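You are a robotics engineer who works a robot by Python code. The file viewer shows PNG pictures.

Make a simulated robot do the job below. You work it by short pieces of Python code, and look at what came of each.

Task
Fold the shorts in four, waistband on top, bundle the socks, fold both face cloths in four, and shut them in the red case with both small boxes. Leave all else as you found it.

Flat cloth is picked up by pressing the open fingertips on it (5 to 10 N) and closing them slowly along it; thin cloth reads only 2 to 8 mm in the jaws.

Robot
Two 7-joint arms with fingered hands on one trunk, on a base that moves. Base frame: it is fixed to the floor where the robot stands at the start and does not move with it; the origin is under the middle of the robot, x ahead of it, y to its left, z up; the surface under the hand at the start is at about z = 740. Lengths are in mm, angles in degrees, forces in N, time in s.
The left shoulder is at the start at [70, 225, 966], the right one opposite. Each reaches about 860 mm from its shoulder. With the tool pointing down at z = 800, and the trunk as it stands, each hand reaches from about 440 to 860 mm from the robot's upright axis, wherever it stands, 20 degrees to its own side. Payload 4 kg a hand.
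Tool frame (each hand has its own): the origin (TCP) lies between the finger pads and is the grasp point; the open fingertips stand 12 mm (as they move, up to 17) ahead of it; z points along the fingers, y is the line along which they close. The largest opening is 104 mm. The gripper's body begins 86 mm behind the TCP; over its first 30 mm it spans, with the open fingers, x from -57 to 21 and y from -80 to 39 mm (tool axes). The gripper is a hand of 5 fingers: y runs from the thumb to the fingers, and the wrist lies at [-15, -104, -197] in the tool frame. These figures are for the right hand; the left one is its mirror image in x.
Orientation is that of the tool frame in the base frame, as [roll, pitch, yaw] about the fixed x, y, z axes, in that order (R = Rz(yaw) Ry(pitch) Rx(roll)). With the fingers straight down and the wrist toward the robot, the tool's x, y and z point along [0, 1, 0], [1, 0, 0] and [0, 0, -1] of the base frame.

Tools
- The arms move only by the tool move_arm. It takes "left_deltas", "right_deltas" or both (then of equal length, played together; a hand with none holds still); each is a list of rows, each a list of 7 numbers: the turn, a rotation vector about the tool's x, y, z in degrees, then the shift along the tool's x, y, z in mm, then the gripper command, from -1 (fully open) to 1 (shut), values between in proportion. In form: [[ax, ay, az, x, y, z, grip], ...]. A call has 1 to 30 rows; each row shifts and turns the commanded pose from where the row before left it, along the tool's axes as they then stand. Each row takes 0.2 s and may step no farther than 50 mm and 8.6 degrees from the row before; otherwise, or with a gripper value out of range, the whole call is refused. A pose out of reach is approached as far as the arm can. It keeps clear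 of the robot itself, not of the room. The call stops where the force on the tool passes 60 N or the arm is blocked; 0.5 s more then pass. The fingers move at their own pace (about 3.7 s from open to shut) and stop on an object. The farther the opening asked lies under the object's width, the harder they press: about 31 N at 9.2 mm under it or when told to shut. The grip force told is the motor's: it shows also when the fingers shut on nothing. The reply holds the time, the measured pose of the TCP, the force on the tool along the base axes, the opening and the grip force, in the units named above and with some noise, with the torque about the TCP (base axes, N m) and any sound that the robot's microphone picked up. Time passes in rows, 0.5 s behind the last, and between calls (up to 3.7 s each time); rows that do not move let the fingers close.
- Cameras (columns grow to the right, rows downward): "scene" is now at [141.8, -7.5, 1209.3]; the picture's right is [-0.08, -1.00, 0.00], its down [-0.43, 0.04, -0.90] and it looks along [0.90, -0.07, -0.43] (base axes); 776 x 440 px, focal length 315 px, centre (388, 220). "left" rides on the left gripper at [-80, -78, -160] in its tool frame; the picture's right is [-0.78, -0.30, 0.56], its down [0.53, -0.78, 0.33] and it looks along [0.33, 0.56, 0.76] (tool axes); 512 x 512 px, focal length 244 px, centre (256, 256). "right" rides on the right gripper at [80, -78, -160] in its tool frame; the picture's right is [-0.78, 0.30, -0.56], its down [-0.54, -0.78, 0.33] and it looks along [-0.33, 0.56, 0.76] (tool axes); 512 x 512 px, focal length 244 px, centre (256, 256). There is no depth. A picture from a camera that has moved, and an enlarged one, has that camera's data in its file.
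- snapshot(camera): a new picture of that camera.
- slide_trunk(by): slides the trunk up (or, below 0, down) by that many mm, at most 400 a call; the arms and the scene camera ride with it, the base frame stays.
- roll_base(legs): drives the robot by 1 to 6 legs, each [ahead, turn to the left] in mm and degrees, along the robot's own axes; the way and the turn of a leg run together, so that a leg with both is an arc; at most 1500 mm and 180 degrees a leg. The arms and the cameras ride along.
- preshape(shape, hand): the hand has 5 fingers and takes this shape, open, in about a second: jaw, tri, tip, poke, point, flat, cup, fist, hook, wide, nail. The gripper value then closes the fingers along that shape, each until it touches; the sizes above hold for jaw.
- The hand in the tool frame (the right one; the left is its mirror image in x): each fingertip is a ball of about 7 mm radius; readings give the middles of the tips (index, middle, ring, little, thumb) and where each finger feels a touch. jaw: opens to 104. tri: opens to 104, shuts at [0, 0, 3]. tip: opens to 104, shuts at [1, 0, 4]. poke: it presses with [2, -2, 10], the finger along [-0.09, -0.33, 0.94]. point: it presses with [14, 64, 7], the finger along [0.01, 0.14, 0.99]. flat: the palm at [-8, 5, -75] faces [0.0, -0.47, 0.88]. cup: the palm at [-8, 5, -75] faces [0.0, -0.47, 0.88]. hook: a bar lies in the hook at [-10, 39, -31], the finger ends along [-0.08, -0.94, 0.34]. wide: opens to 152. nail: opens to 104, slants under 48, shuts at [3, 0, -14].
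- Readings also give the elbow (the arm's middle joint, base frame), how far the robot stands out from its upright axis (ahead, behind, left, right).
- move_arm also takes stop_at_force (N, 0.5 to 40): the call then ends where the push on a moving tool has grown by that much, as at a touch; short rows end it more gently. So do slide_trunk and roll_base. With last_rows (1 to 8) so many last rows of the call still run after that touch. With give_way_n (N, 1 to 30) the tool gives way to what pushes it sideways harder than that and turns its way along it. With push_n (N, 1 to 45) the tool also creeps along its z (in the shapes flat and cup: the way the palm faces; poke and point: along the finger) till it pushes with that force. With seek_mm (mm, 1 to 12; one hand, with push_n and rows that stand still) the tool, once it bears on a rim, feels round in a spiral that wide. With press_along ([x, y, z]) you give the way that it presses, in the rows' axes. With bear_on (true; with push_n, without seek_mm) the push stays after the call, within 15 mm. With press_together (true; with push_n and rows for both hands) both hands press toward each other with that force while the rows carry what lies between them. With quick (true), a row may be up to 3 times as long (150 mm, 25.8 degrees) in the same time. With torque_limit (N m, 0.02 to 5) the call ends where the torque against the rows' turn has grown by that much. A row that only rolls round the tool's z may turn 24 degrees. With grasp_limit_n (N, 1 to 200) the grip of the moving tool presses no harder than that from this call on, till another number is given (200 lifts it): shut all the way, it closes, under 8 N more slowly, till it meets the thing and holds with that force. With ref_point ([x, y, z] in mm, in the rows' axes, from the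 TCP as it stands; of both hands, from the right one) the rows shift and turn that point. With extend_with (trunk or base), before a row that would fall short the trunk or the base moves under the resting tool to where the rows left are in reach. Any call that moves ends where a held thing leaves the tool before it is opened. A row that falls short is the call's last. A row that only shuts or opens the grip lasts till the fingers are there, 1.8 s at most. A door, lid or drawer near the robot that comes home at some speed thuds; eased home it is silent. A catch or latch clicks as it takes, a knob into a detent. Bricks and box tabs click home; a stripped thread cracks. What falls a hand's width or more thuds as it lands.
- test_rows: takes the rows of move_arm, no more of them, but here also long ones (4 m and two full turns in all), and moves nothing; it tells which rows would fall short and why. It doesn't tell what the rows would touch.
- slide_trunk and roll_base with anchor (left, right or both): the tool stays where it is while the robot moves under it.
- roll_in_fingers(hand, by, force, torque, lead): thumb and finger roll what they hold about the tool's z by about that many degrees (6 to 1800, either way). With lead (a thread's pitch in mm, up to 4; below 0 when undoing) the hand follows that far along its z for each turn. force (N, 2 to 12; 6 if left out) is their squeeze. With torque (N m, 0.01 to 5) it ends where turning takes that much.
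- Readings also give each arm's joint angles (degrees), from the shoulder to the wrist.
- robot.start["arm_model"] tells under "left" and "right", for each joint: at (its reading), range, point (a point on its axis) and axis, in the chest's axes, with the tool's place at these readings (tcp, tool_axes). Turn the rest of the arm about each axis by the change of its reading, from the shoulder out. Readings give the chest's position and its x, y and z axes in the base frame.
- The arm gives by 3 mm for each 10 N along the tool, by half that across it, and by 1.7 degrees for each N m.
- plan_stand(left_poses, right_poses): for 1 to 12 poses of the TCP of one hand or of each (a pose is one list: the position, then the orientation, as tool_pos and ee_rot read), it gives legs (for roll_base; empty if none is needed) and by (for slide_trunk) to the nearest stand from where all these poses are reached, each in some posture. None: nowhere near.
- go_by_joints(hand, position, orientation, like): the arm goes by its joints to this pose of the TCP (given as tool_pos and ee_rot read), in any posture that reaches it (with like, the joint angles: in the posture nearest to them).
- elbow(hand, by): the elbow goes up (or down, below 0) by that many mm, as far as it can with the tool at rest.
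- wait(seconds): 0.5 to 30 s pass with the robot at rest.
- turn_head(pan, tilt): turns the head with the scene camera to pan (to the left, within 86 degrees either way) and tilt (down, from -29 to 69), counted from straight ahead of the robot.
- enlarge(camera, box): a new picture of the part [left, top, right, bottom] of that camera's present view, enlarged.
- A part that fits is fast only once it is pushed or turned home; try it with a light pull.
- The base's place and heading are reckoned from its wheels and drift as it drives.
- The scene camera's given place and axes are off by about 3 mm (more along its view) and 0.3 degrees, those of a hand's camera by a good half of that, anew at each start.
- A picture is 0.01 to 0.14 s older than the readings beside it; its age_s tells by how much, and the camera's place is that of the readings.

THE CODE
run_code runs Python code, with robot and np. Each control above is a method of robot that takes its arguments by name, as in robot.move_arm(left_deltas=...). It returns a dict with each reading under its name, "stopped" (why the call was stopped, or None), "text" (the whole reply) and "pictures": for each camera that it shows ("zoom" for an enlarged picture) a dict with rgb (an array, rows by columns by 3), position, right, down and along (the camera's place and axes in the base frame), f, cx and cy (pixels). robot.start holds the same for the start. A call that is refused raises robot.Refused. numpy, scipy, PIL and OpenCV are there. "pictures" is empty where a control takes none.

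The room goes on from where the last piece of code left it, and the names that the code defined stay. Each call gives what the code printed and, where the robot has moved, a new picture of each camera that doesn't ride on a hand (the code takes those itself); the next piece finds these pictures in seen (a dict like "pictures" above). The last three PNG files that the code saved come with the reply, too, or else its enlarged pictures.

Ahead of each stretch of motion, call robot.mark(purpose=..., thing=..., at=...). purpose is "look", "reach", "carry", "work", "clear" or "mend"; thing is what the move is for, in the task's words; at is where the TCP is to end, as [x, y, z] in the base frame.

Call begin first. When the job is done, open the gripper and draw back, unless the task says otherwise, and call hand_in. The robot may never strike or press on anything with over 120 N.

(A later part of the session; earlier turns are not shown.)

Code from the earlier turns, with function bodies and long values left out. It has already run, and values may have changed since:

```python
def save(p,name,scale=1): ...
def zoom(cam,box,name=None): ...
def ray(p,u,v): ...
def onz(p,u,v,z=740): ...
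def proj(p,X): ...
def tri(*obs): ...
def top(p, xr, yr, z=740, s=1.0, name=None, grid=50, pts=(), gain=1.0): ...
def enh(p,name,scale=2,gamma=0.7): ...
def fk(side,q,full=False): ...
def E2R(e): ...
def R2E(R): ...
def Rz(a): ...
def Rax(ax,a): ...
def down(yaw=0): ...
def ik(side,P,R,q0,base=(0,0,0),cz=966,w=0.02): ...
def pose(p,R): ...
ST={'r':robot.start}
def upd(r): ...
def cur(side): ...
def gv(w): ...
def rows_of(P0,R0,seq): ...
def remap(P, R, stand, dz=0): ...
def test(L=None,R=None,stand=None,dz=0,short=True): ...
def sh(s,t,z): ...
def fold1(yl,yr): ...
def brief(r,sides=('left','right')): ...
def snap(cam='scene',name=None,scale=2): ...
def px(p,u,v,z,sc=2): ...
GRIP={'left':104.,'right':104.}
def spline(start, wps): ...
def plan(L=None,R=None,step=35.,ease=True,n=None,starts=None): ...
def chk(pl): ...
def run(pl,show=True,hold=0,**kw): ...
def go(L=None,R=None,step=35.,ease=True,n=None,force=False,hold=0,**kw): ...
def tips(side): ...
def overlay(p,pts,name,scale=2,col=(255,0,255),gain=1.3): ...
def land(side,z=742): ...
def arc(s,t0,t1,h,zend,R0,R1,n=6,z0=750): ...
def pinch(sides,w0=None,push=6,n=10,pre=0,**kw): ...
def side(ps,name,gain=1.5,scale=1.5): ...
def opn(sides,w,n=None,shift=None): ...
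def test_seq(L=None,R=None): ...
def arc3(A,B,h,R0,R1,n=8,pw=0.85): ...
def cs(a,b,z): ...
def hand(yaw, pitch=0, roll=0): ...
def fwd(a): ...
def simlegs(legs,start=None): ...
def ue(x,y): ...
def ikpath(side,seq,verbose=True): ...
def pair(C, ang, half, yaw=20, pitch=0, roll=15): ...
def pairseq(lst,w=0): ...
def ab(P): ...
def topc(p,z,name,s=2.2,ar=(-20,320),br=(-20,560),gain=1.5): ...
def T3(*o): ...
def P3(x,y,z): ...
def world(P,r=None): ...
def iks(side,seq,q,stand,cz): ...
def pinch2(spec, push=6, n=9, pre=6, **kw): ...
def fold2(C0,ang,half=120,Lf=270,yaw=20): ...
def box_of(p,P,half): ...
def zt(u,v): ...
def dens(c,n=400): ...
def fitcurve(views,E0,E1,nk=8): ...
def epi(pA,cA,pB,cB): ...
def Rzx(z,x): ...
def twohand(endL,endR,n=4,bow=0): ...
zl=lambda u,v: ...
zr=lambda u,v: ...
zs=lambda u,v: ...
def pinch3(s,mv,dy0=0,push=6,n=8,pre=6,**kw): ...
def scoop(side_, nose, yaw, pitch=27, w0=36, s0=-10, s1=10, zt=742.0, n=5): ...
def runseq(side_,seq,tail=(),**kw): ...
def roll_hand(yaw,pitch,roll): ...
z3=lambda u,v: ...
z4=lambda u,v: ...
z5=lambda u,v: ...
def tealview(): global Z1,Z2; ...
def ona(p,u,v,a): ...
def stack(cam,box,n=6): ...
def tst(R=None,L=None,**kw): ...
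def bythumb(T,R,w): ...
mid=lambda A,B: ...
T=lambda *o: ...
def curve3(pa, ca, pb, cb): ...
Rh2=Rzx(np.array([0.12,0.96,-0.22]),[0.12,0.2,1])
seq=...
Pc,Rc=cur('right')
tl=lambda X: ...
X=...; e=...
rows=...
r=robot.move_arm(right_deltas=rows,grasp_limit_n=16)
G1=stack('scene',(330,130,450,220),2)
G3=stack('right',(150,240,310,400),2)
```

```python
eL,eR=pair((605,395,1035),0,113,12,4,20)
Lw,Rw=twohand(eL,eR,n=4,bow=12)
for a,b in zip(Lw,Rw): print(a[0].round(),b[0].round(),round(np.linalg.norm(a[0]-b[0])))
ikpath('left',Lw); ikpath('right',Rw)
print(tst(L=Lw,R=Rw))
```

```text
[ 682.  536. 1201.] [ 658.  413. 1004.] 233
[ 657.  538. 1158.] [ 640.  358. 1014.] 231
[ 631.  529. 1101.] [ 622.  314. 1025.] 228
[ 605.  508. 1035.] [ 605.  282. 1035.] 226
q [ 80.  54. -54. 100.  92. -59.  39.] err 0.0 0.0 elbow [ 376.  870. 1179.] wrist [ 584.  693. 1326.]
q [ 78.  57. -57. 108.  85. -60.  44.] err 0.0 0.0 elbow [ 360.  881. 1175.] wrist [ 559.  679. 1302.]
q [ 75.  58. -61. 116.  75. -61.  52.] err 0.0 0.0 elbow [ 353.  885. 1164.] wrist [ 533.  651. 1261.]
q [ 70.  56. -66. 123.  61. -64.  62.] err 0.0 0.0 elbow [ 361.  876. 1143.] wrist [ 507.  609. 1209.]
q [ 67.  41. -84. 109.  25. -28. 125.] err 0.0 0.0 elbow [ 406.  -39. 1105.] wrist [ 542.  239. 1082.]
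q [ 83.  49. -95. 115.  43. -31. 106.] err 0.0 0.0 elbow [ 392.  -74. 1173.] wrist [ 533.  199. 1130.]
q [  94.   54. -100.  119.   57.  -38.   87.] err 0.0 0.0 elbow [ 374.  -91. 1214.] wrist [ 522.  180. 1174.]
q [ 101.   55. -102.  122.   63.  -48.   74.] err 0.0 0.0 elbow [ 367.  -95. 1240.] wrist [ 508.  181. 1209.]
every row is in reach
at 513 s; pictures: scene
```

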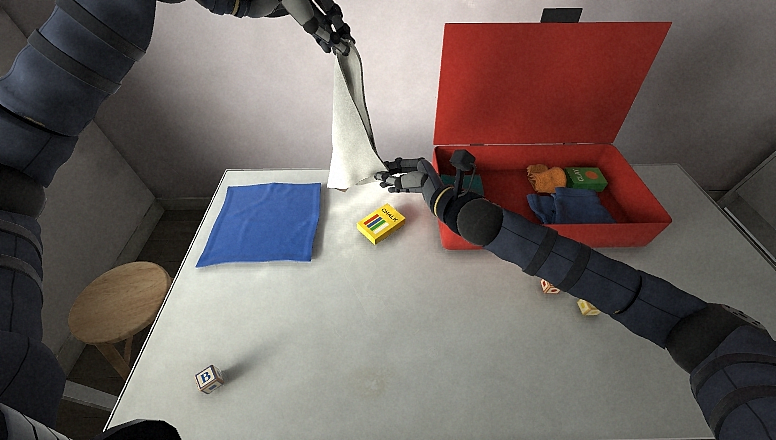

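```python
Lw,Rw=twohand(eL,eR,n=4,bow=24)
robot.mark(purpose='work',thing='grey face cloth',at=[float(x) for x in eR[0]])
r=go(L=Lw,R=Rw,step=26)
S=snap('scene',None); Lp=snap('left',None); Rp=snap('right',None); side([Lp,Rp],'h.png',1.0,1.5)
G1=zoom('scene',(290,100,590,320),None); enh(G1,'z1.png',2,1.0)
```

```text
t 516.5 stopped: None base [96.2, 390.0, -0.4] chest z 1204.3
  left pos [603.8, 506.9, 1036.0] rot [175.9, 19.3, 76.2] F [1.0, -1.9, -2.0] w 0.0 gf 16.2 elbow [359.0, 876.0, 1152.0] q [72.4, 56.6, -68.2, 123.3, 62.2, -62.6, 61.8]
  right pos [605.4, 281.8, 1035.8] rot [176.1, -19.1, 103.3] F [0.4, 2.4, -0.5] w 5.7 gf 16.3 elbow [368.0, -90.0, 1269.0] q [109.6, 52.7, -112.0, 122.3, 63.9, -43.9, 77.2]
  > left joints allow a turn about the tool's z of: [210.0, -120.0]
  > right joints allow a turn about the tool's z of: [160.0, -20.0]
at 518 s; pictures: scene, h.png, z1.png
```

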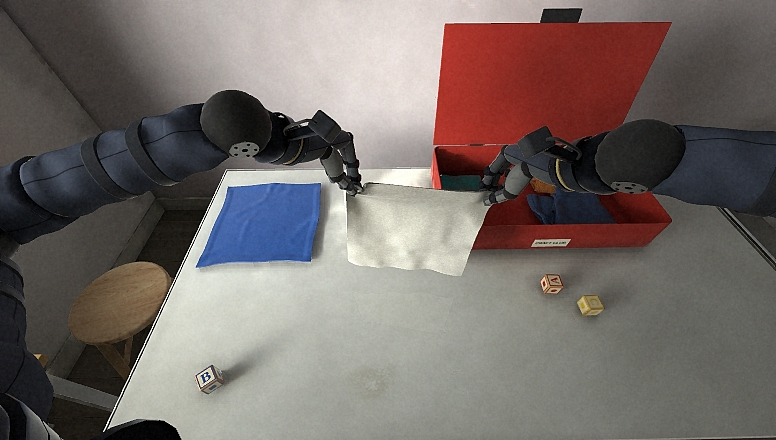

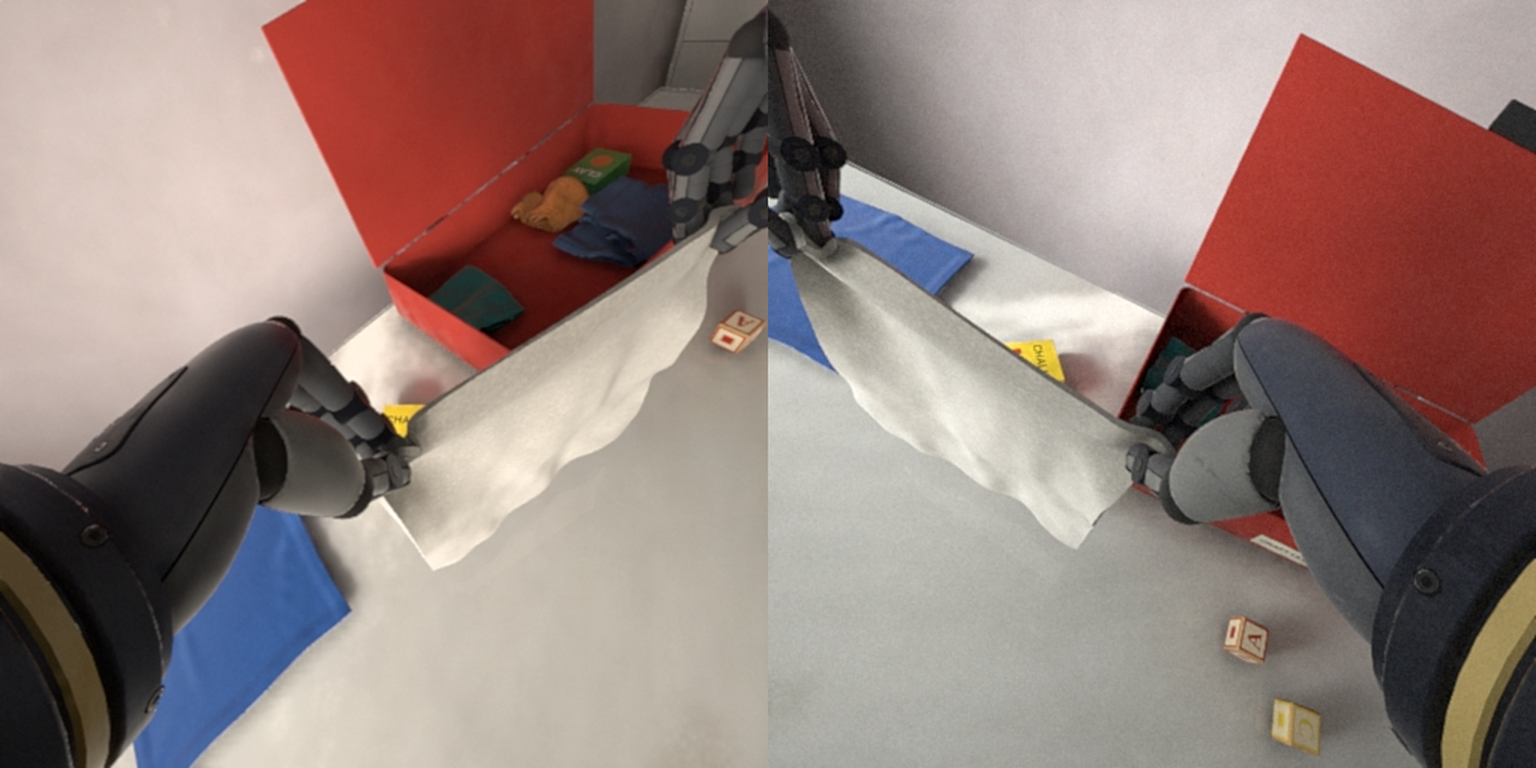

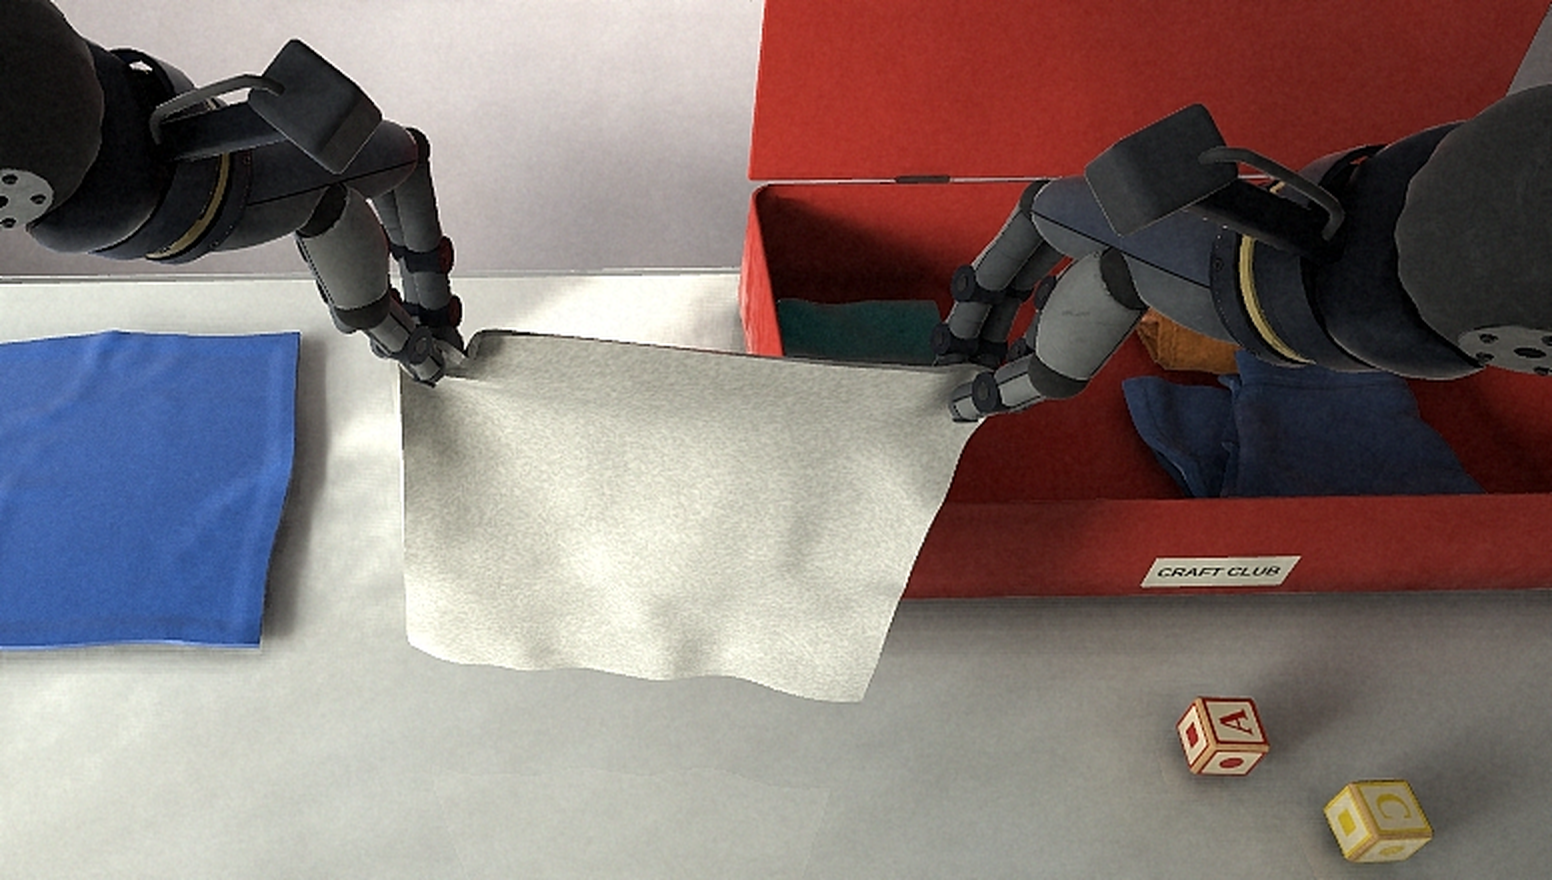

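```python
G1=zoom('scene',(290,100,590,320),None); Lp=snap('left',None); Rp=snap('right',None)
side([Lp,Rp],'h.png',1.0,1.5)
BL=tri((G1,409/2,643/2),(Lp,435/1.5,570/1.5),(Rp,(858-768)/1.5,402/1.5)); BR=tri((G1,863/2,702/2),(Rp,(1076-768)/1.5,549/1.5),(Lp,700/1.5,318/1.5))
print(BL,BR,np.linalg.norm(BL[0]-BR[0]))
K=tri((G1,483/2,331/2),(Rp,(838-768)/1.5,238/1.5)); print('top edge near left',K)
Zl=stack('left',(215,245,315,345),2); enh(Zl,'z2.png',2.0,0.7)
Zs=stack('scene',(335,170,385,205),2); enh(Zs,'z1.png',2.0,0.8)
```

```text
(array([584.4, 535.5, 830.2]), [5.2, 1.5, 4.8]) (array([562.8, 286.8, 937.9]), [48.6, 6.2, 43.0]) 271.87780343382207
top edge near left (array([ 607.2,  485.9, 1041.8]), [0.8, 0.8])
at 518 s; pictures: h.png, z2.png, z1.png
```

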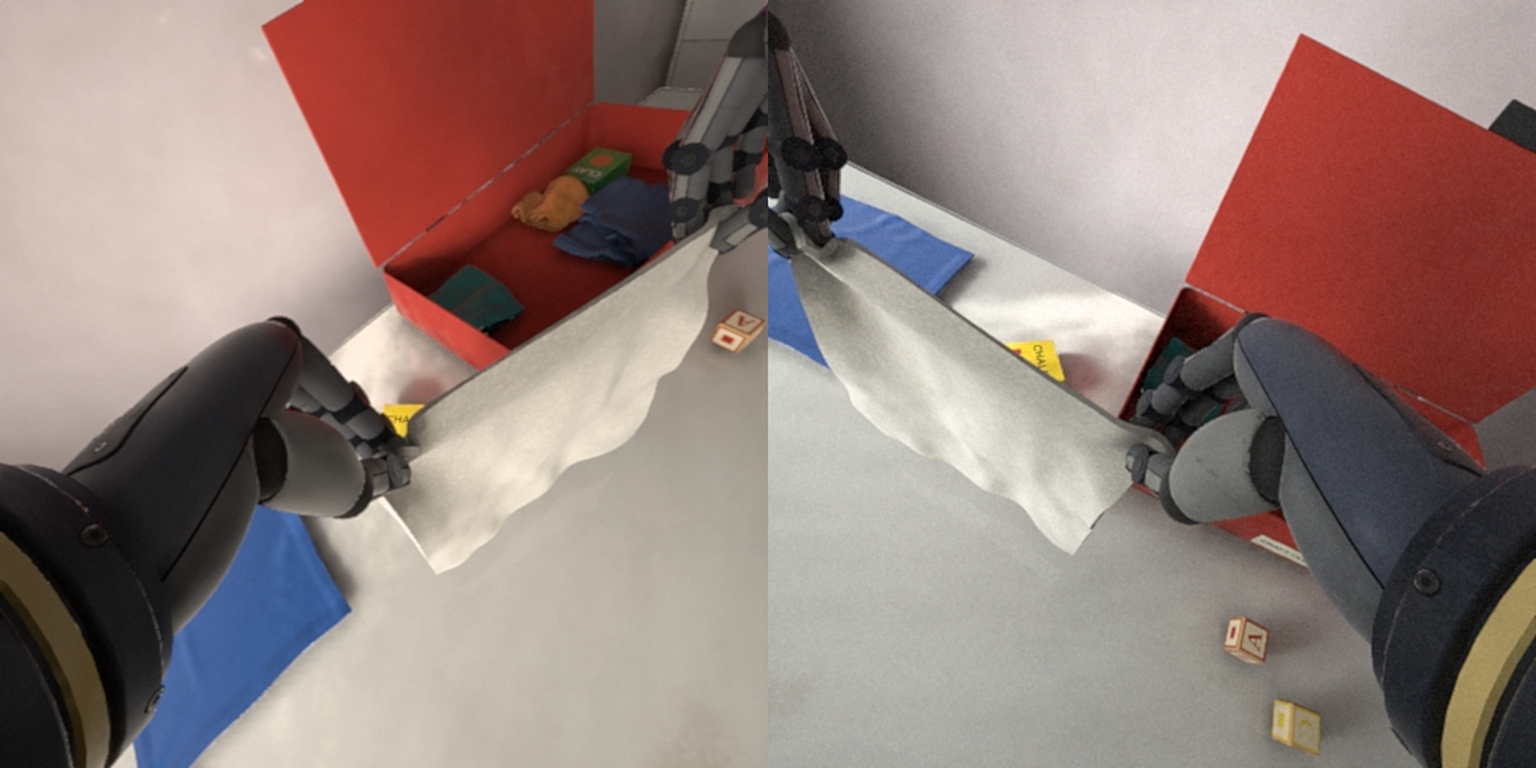

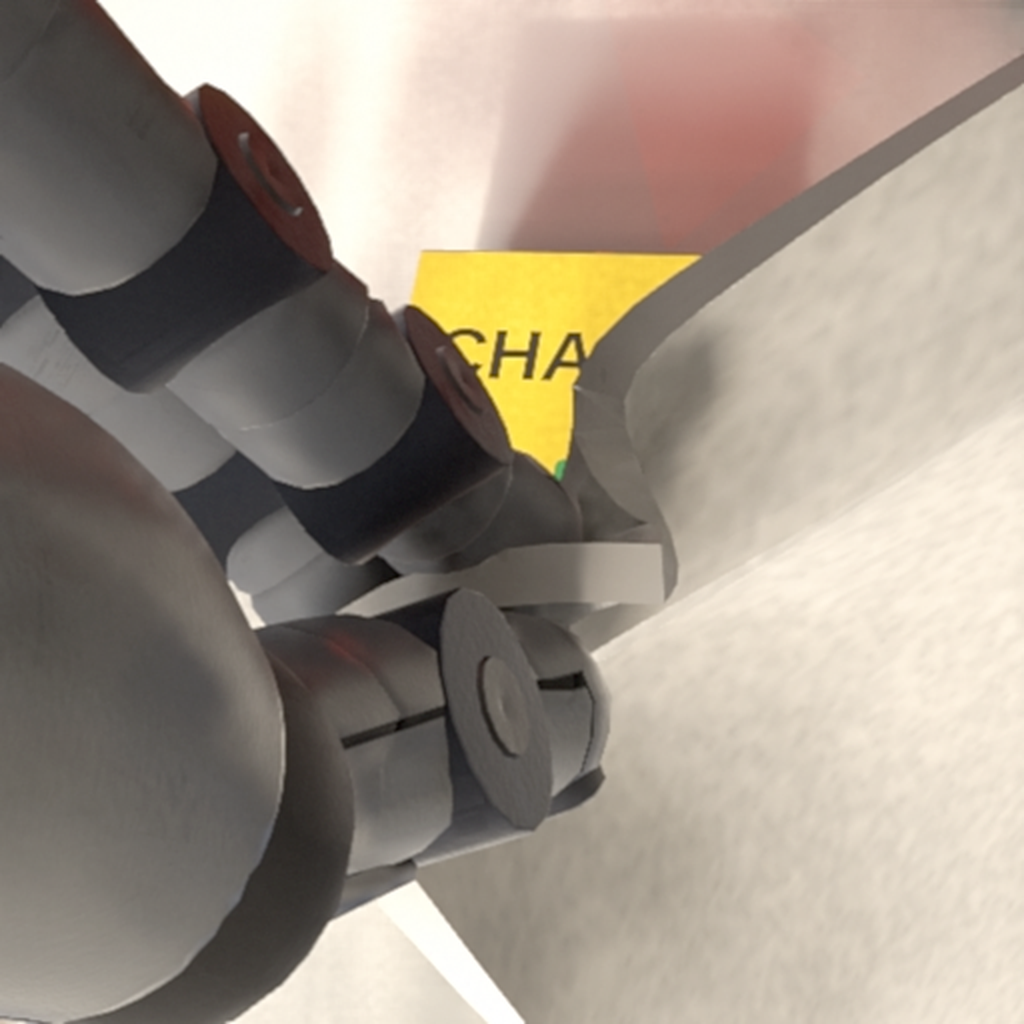

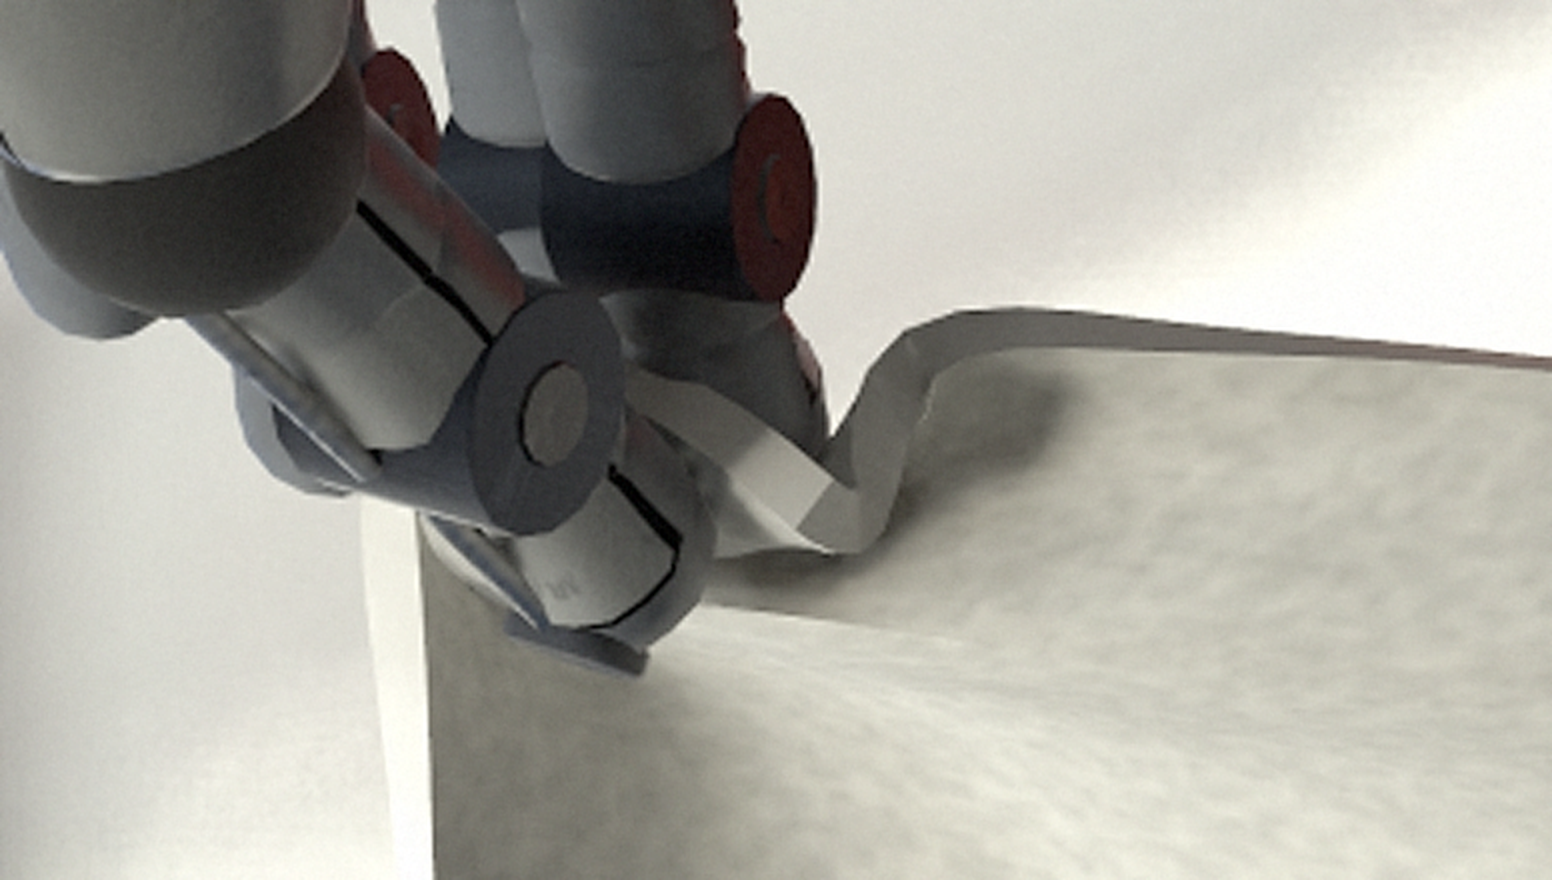

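```python
G1=stack('scene',(330,230,490,300),2); enh(G1,'z1.png',2,1.0)
Zr=stack('right',(30,230,250,400),2); enh(Zr,'z3.png',2,1.0)
Zl=stack('left',(250,170,490,410),2); enh(Zl,'z2.png',2,1.0)
```

```text
at 518 s; pictures: z1.png, z3.png, z2.png
```

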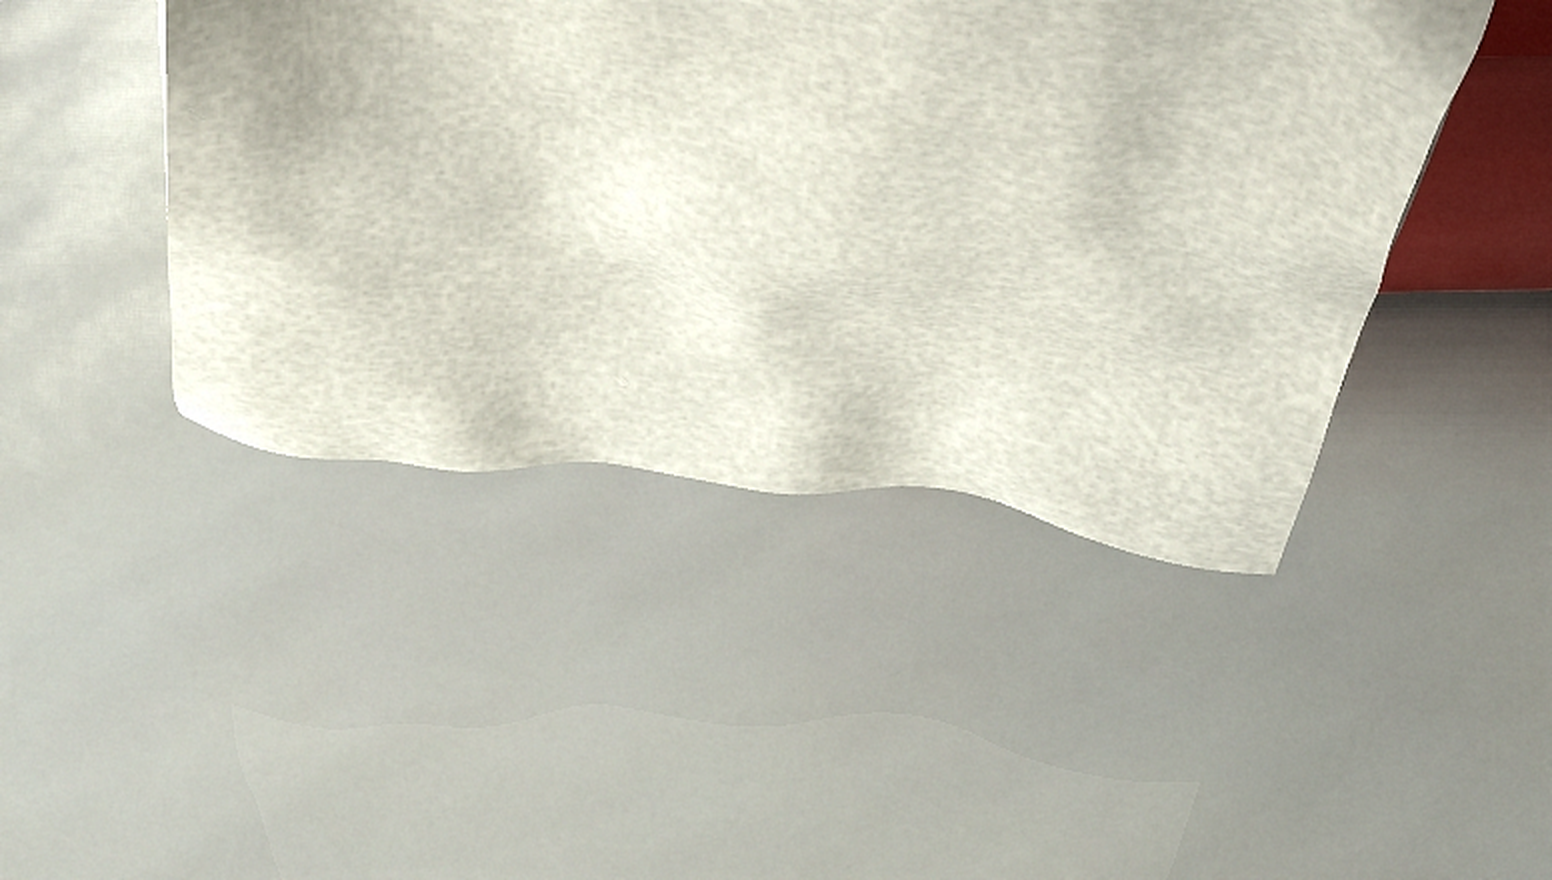

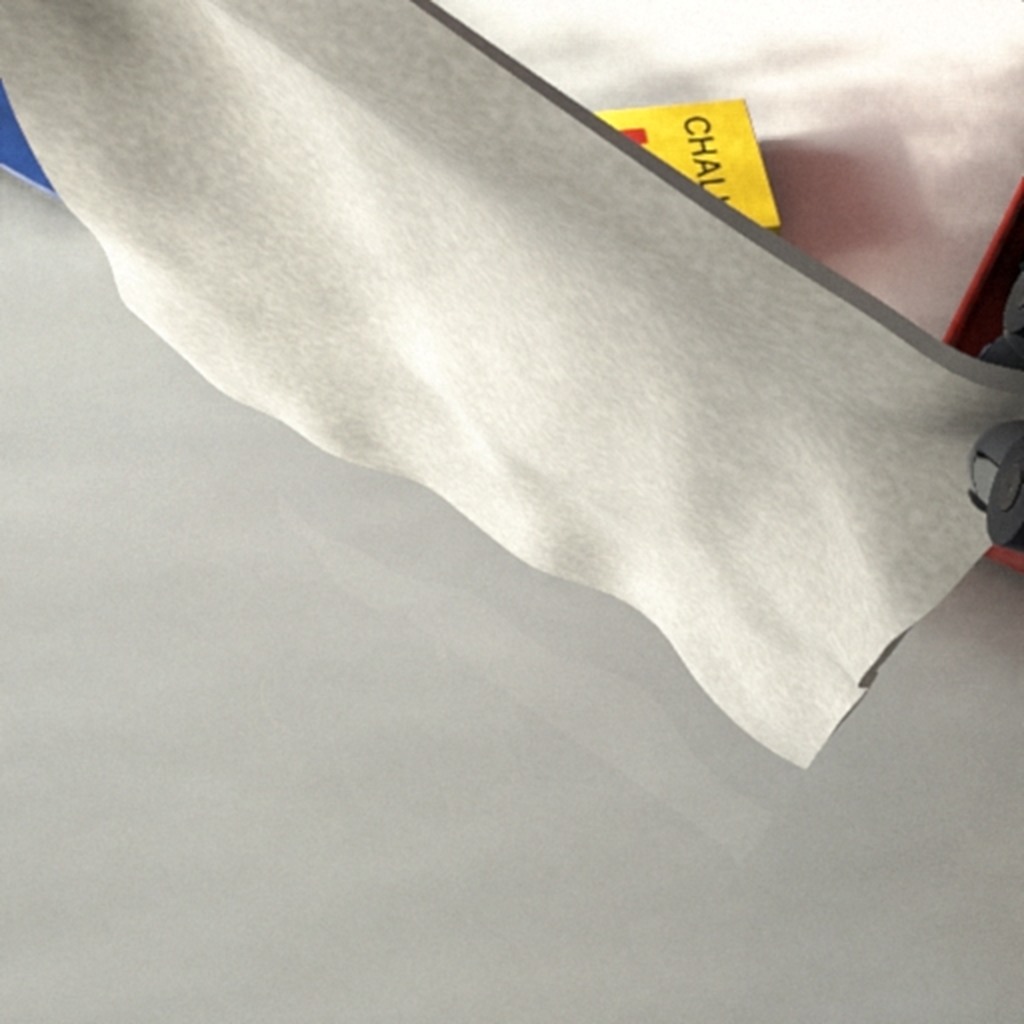

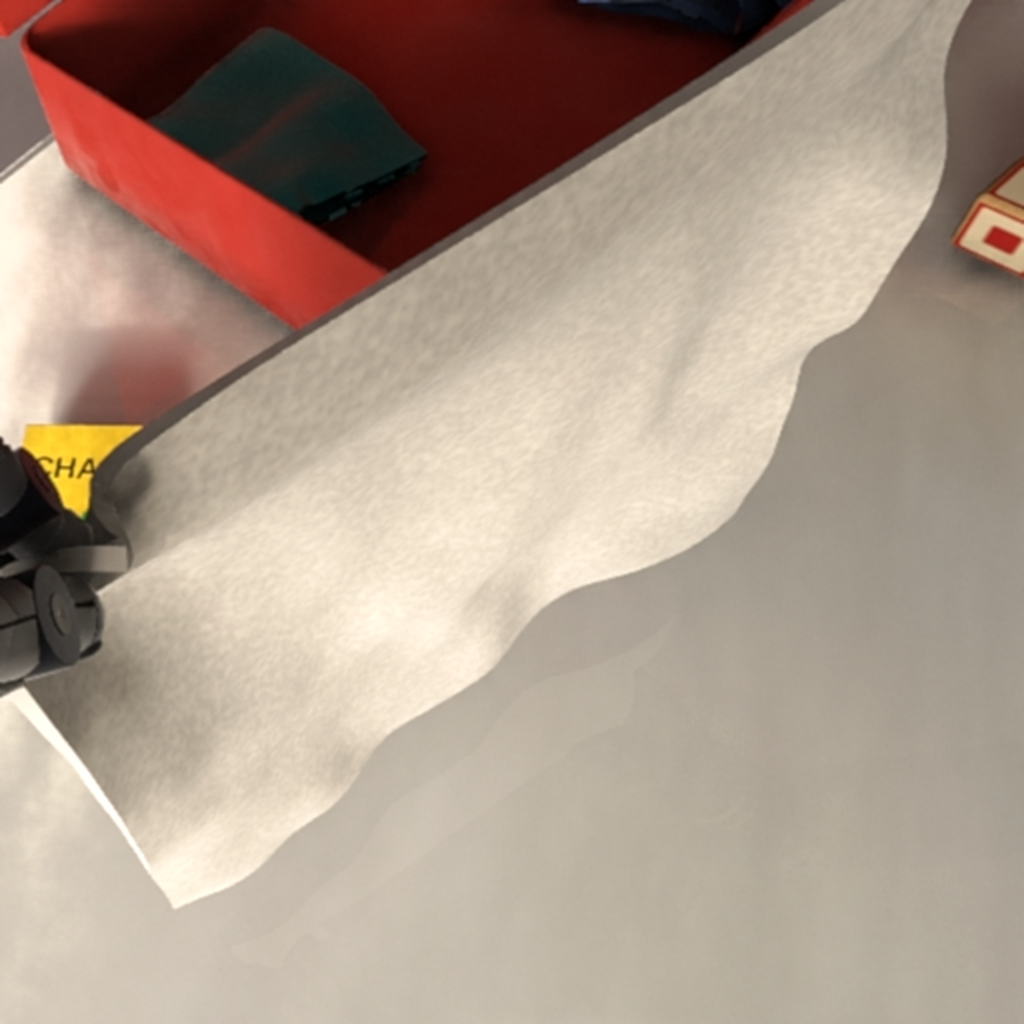

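```python
print('BR',T((G1,1277,574),(Zr,807,768)))
print('BL',T((G1,178,412),(Zr,124,302),(Zl,175,908)), T((G1,178,412),(Zl,175,908)))
def prs(lst):
    L=[];R=[]
    for C,ang,half,yaw,pitch,roll,dz in lst:
        l,r_=pair(C,ang,half,yaw,pitch,roll); L.append((l[0]+[0,0,-dz/2],l[1],0)); R.append((r_[0]+[0,0,dz/2],r_[1],0))
    return L,R
```

```text
BR (array([592.3, 281.7, 788.1]), [0.3, 0.3])
BL (array([580.1, 535.3, 831.5]), [5.6, 4.6, 1.6]) (array([585.3, 536. , 813.9]), [0.8, 0.8])
at 518 s; pictures: none, as the robot has not moved
```

```python
Lw,Rw=prs([((632,393,990),0,112,12,4,20,22),((598,392,955),-1,112,12,4,20,22),((540,391,897),-2.5,112,12,4,20,17),((480,390,838),-4.5,112,12,4,20,9),((425,390,797),-5.5,112,12,4,20,3)])
print(tst(L=Lw,R=Rw))
robot.mark(purpose='work',thing='grey face cloth',at=[float(x) for x in Rw[-1][0]])
r=go(L=Lw,R=Rw,step=20)
S=snap('scene',None); Lp=snap('left',None); Rp=snap('right',None); side([Lp,Rp],'h.png',1.0,1.5)
G1=zoom('scene',(290,200,590,420),None); enh(G1,'z1.png',2,1.0)
top(G1,(350,720),(200,600),z=746,s=2.4,name='t.png')
```

```text
every row is in reach
t 522.6 stopped: None base [96.2, 390.0, -0.4] chest z 1204.4
  left pos [435.7, 501.3, 795.5] rot [175.8, 19.2, 71.3] F [1.7, -0.3, -1.5] w 0.0 gf 16.1 elbow [251.0, 894.0, 1054.0] q [27.5, 62.2, -78.7, 132.2, 3.2, -43.4, 81.0]
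  right pos [413.9, 278.5, 797.8] rot [175.7, -19.3, 97.9] F [0.8, 2.3, -0.2] w 5.7 gf 15.4 elbow [327.0, -101.0, 1087.0] q [57.0, 55.5, -118.6, 136.7, -14.8, -61.2, 116.1]
  > left joints allow a turn about the tool's z of: [310.0, -80.0]
  > right joints allow a turn about the tool's z of: [90.0, -320.0]
at 523 s; pictures: scene, h.png, z1.png, t.png
```

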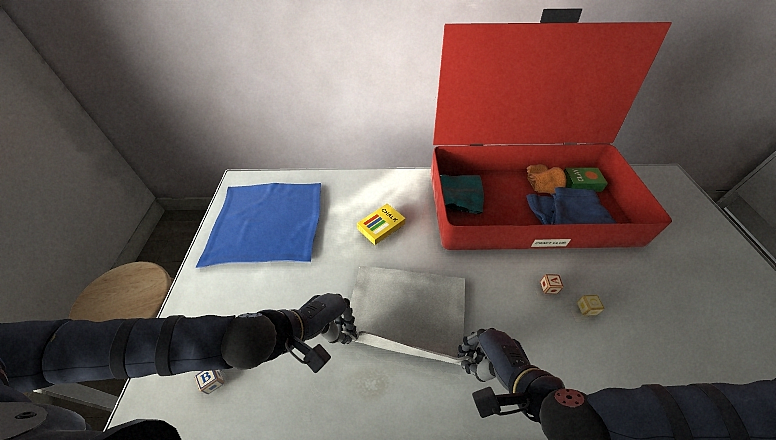

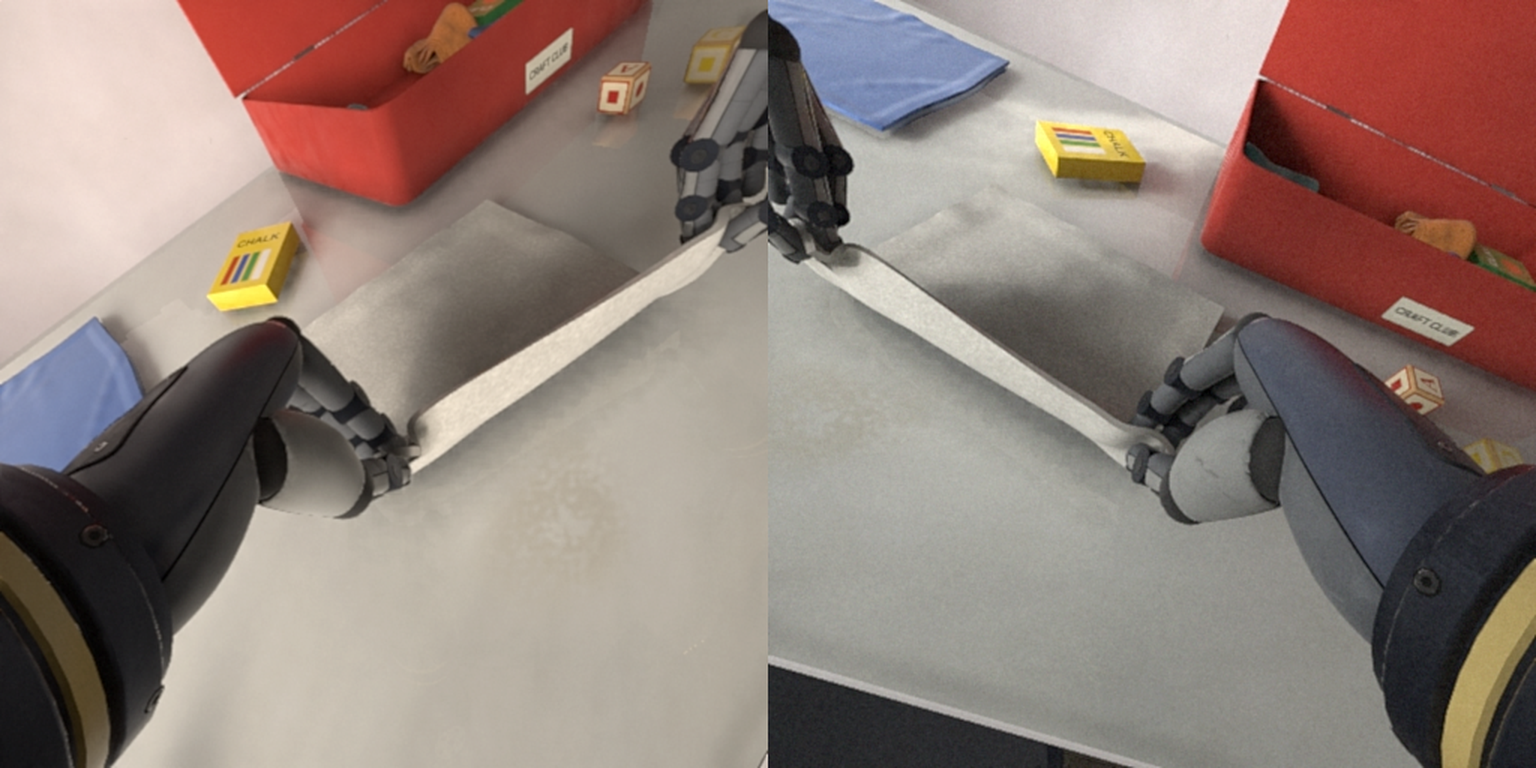

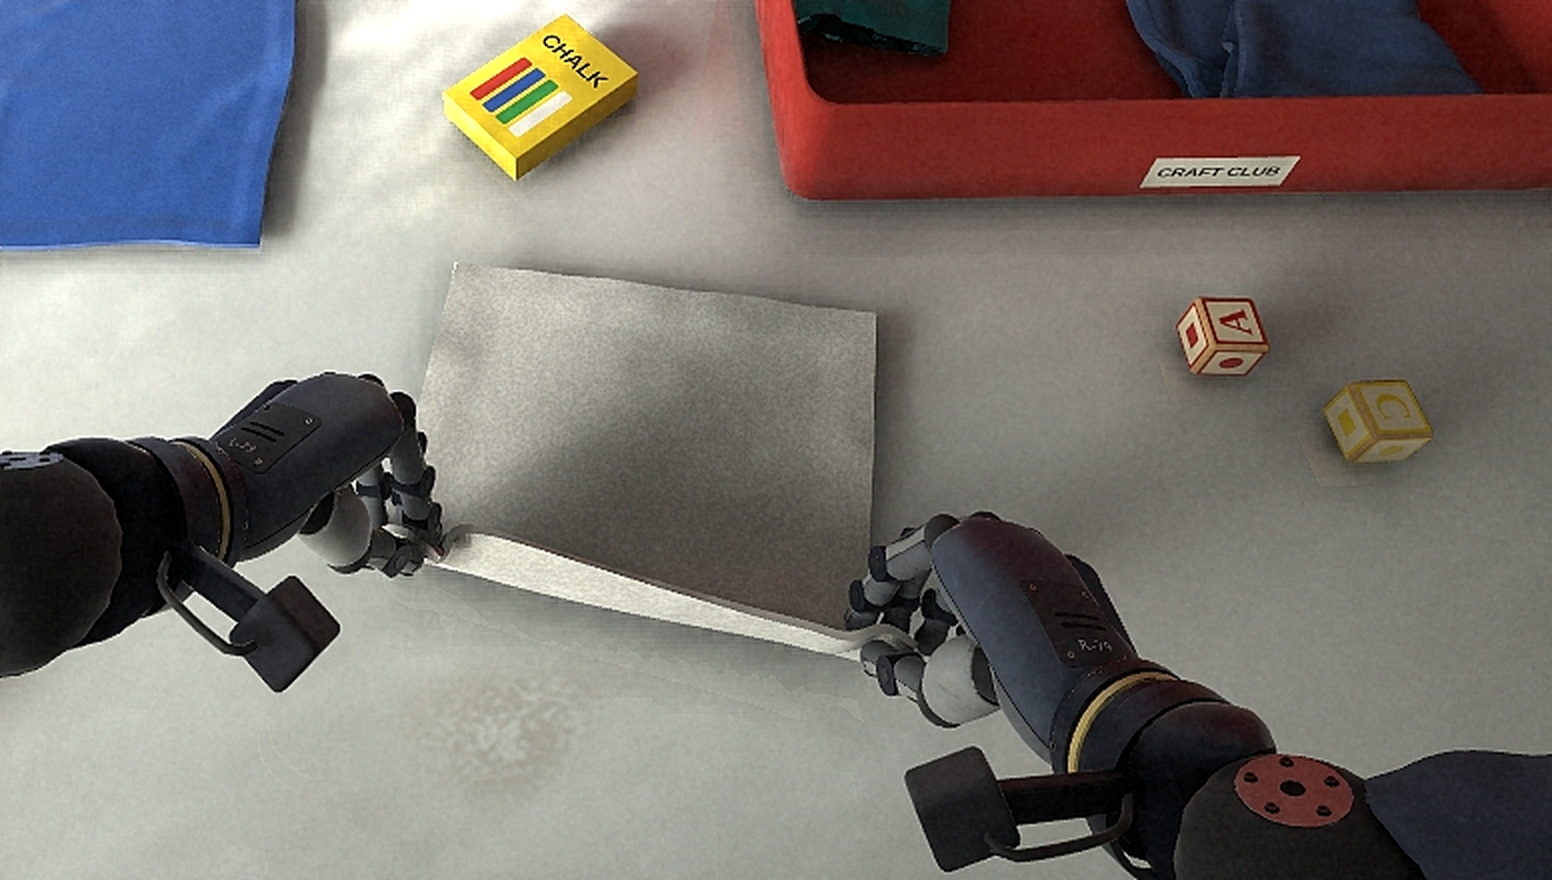

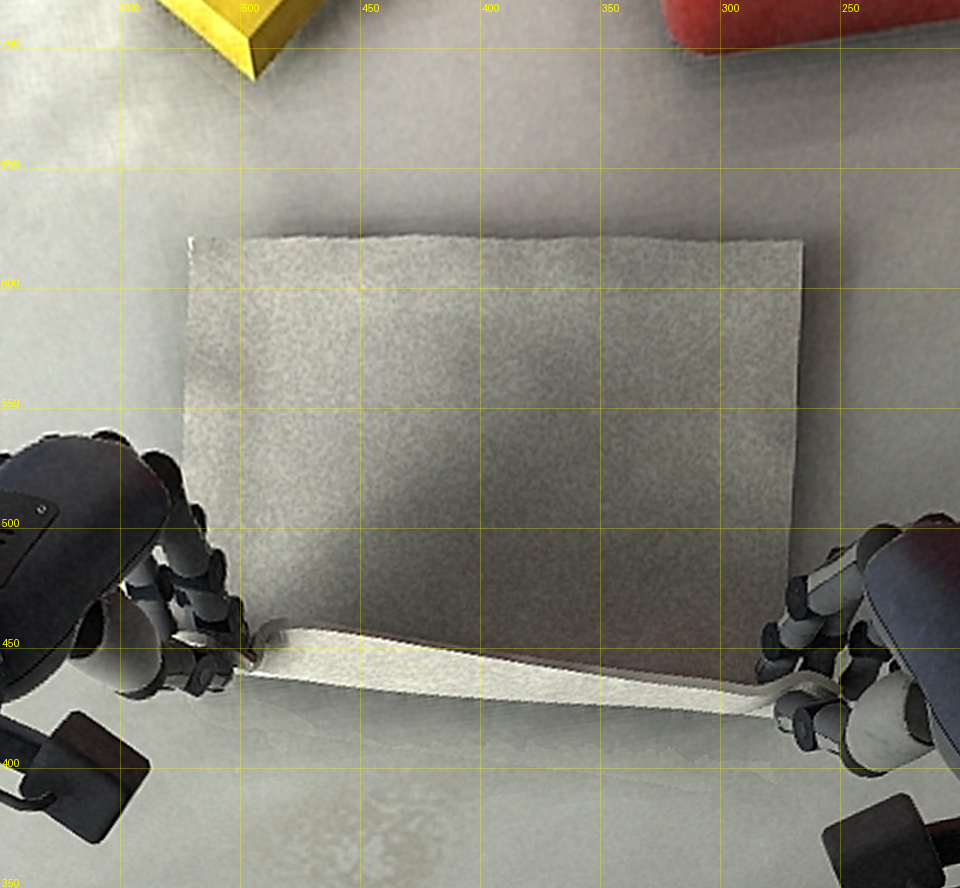

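```python
(Pl,Rl),(Pr,Rr0)=cur('left'),cur('right')
eL,eR=pair((595,391.5,770),5.4,111.5,12,-30,15); print(eL[0].round(),eR[0].round())
Lw=arc3(Pl,eL[0],36,Rl,eL[1],n=6); Rw=arc3(Pr,eR[0],50,Rr0,eR[1],n=6)
for a,b in zip(Lw,Rw): print(a[0].round(),b[0].round(),round(np.linalg.norm(a[0]-b[0])))
print(tst(L=Lw,R=Rw))
robot.mark(purpose='work',thing='grey face cloth',at=[float(x) for x in eR[0]])
r=go(L=Lw,R=Rw,step=17)
Lp=snap('left',None); Rp=snap('right',None); side([Lp,Rp],'h.png',1.0,1.5)
G1=zoom('scene',(290,200,590,420),None); enh(G1,'z1.png',2,1.0)
top(G1,(400,720),(200,600),z=748,s=2.4,name='t.png')
```

```text
[585. 503. 770.] [605. 280. 770.]
[446. 501. 814.] [427. 279. 824.] 224
[473. 502. 821.] [462. 279. 835.] 223
[510. 502. 819.] [510. 279. 834.] 223
[547. 502. 808.] [558. 280. 821.] 223
[575. 502. 792.] [593. 280. 800.] 223
[585. 503. 770.] [605. 280. 770.] 223
every row is in reach
t 526.1 stopped: None base [96.2, 390.0, -0.4] chest z 1202.8
  left pos [584.3, 502.1, 769.4] rot [-148.6, 19.0, 92.6] F [1.0, -0.3, -2.3] w 0.0 gf 15.9 elbow [388.0, 808.0, 1055.0] q [55.5, 40.2, -80.5, 89.2, 71.7, -58.3, 50.6]
  right pos [605.6, 280.2, 769.6] rot [-148.8, -18.7, 98.1] F [0.4, 2.8, 0.7] w 5.7 gf 15.4 elbow [450.0, 6.0, 1142.0] q [79.8, 30.9, -116.1, 79.1, 100.9, -41.5, 34.4]
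  > left joints allow a turn about the tool's z of: [100.0, -120.0]
  > right joints allow a turn about the tool's z of: [110.0, -80.0]
at 526 s; pictures: scene, h.png, z1.png, t.png
```

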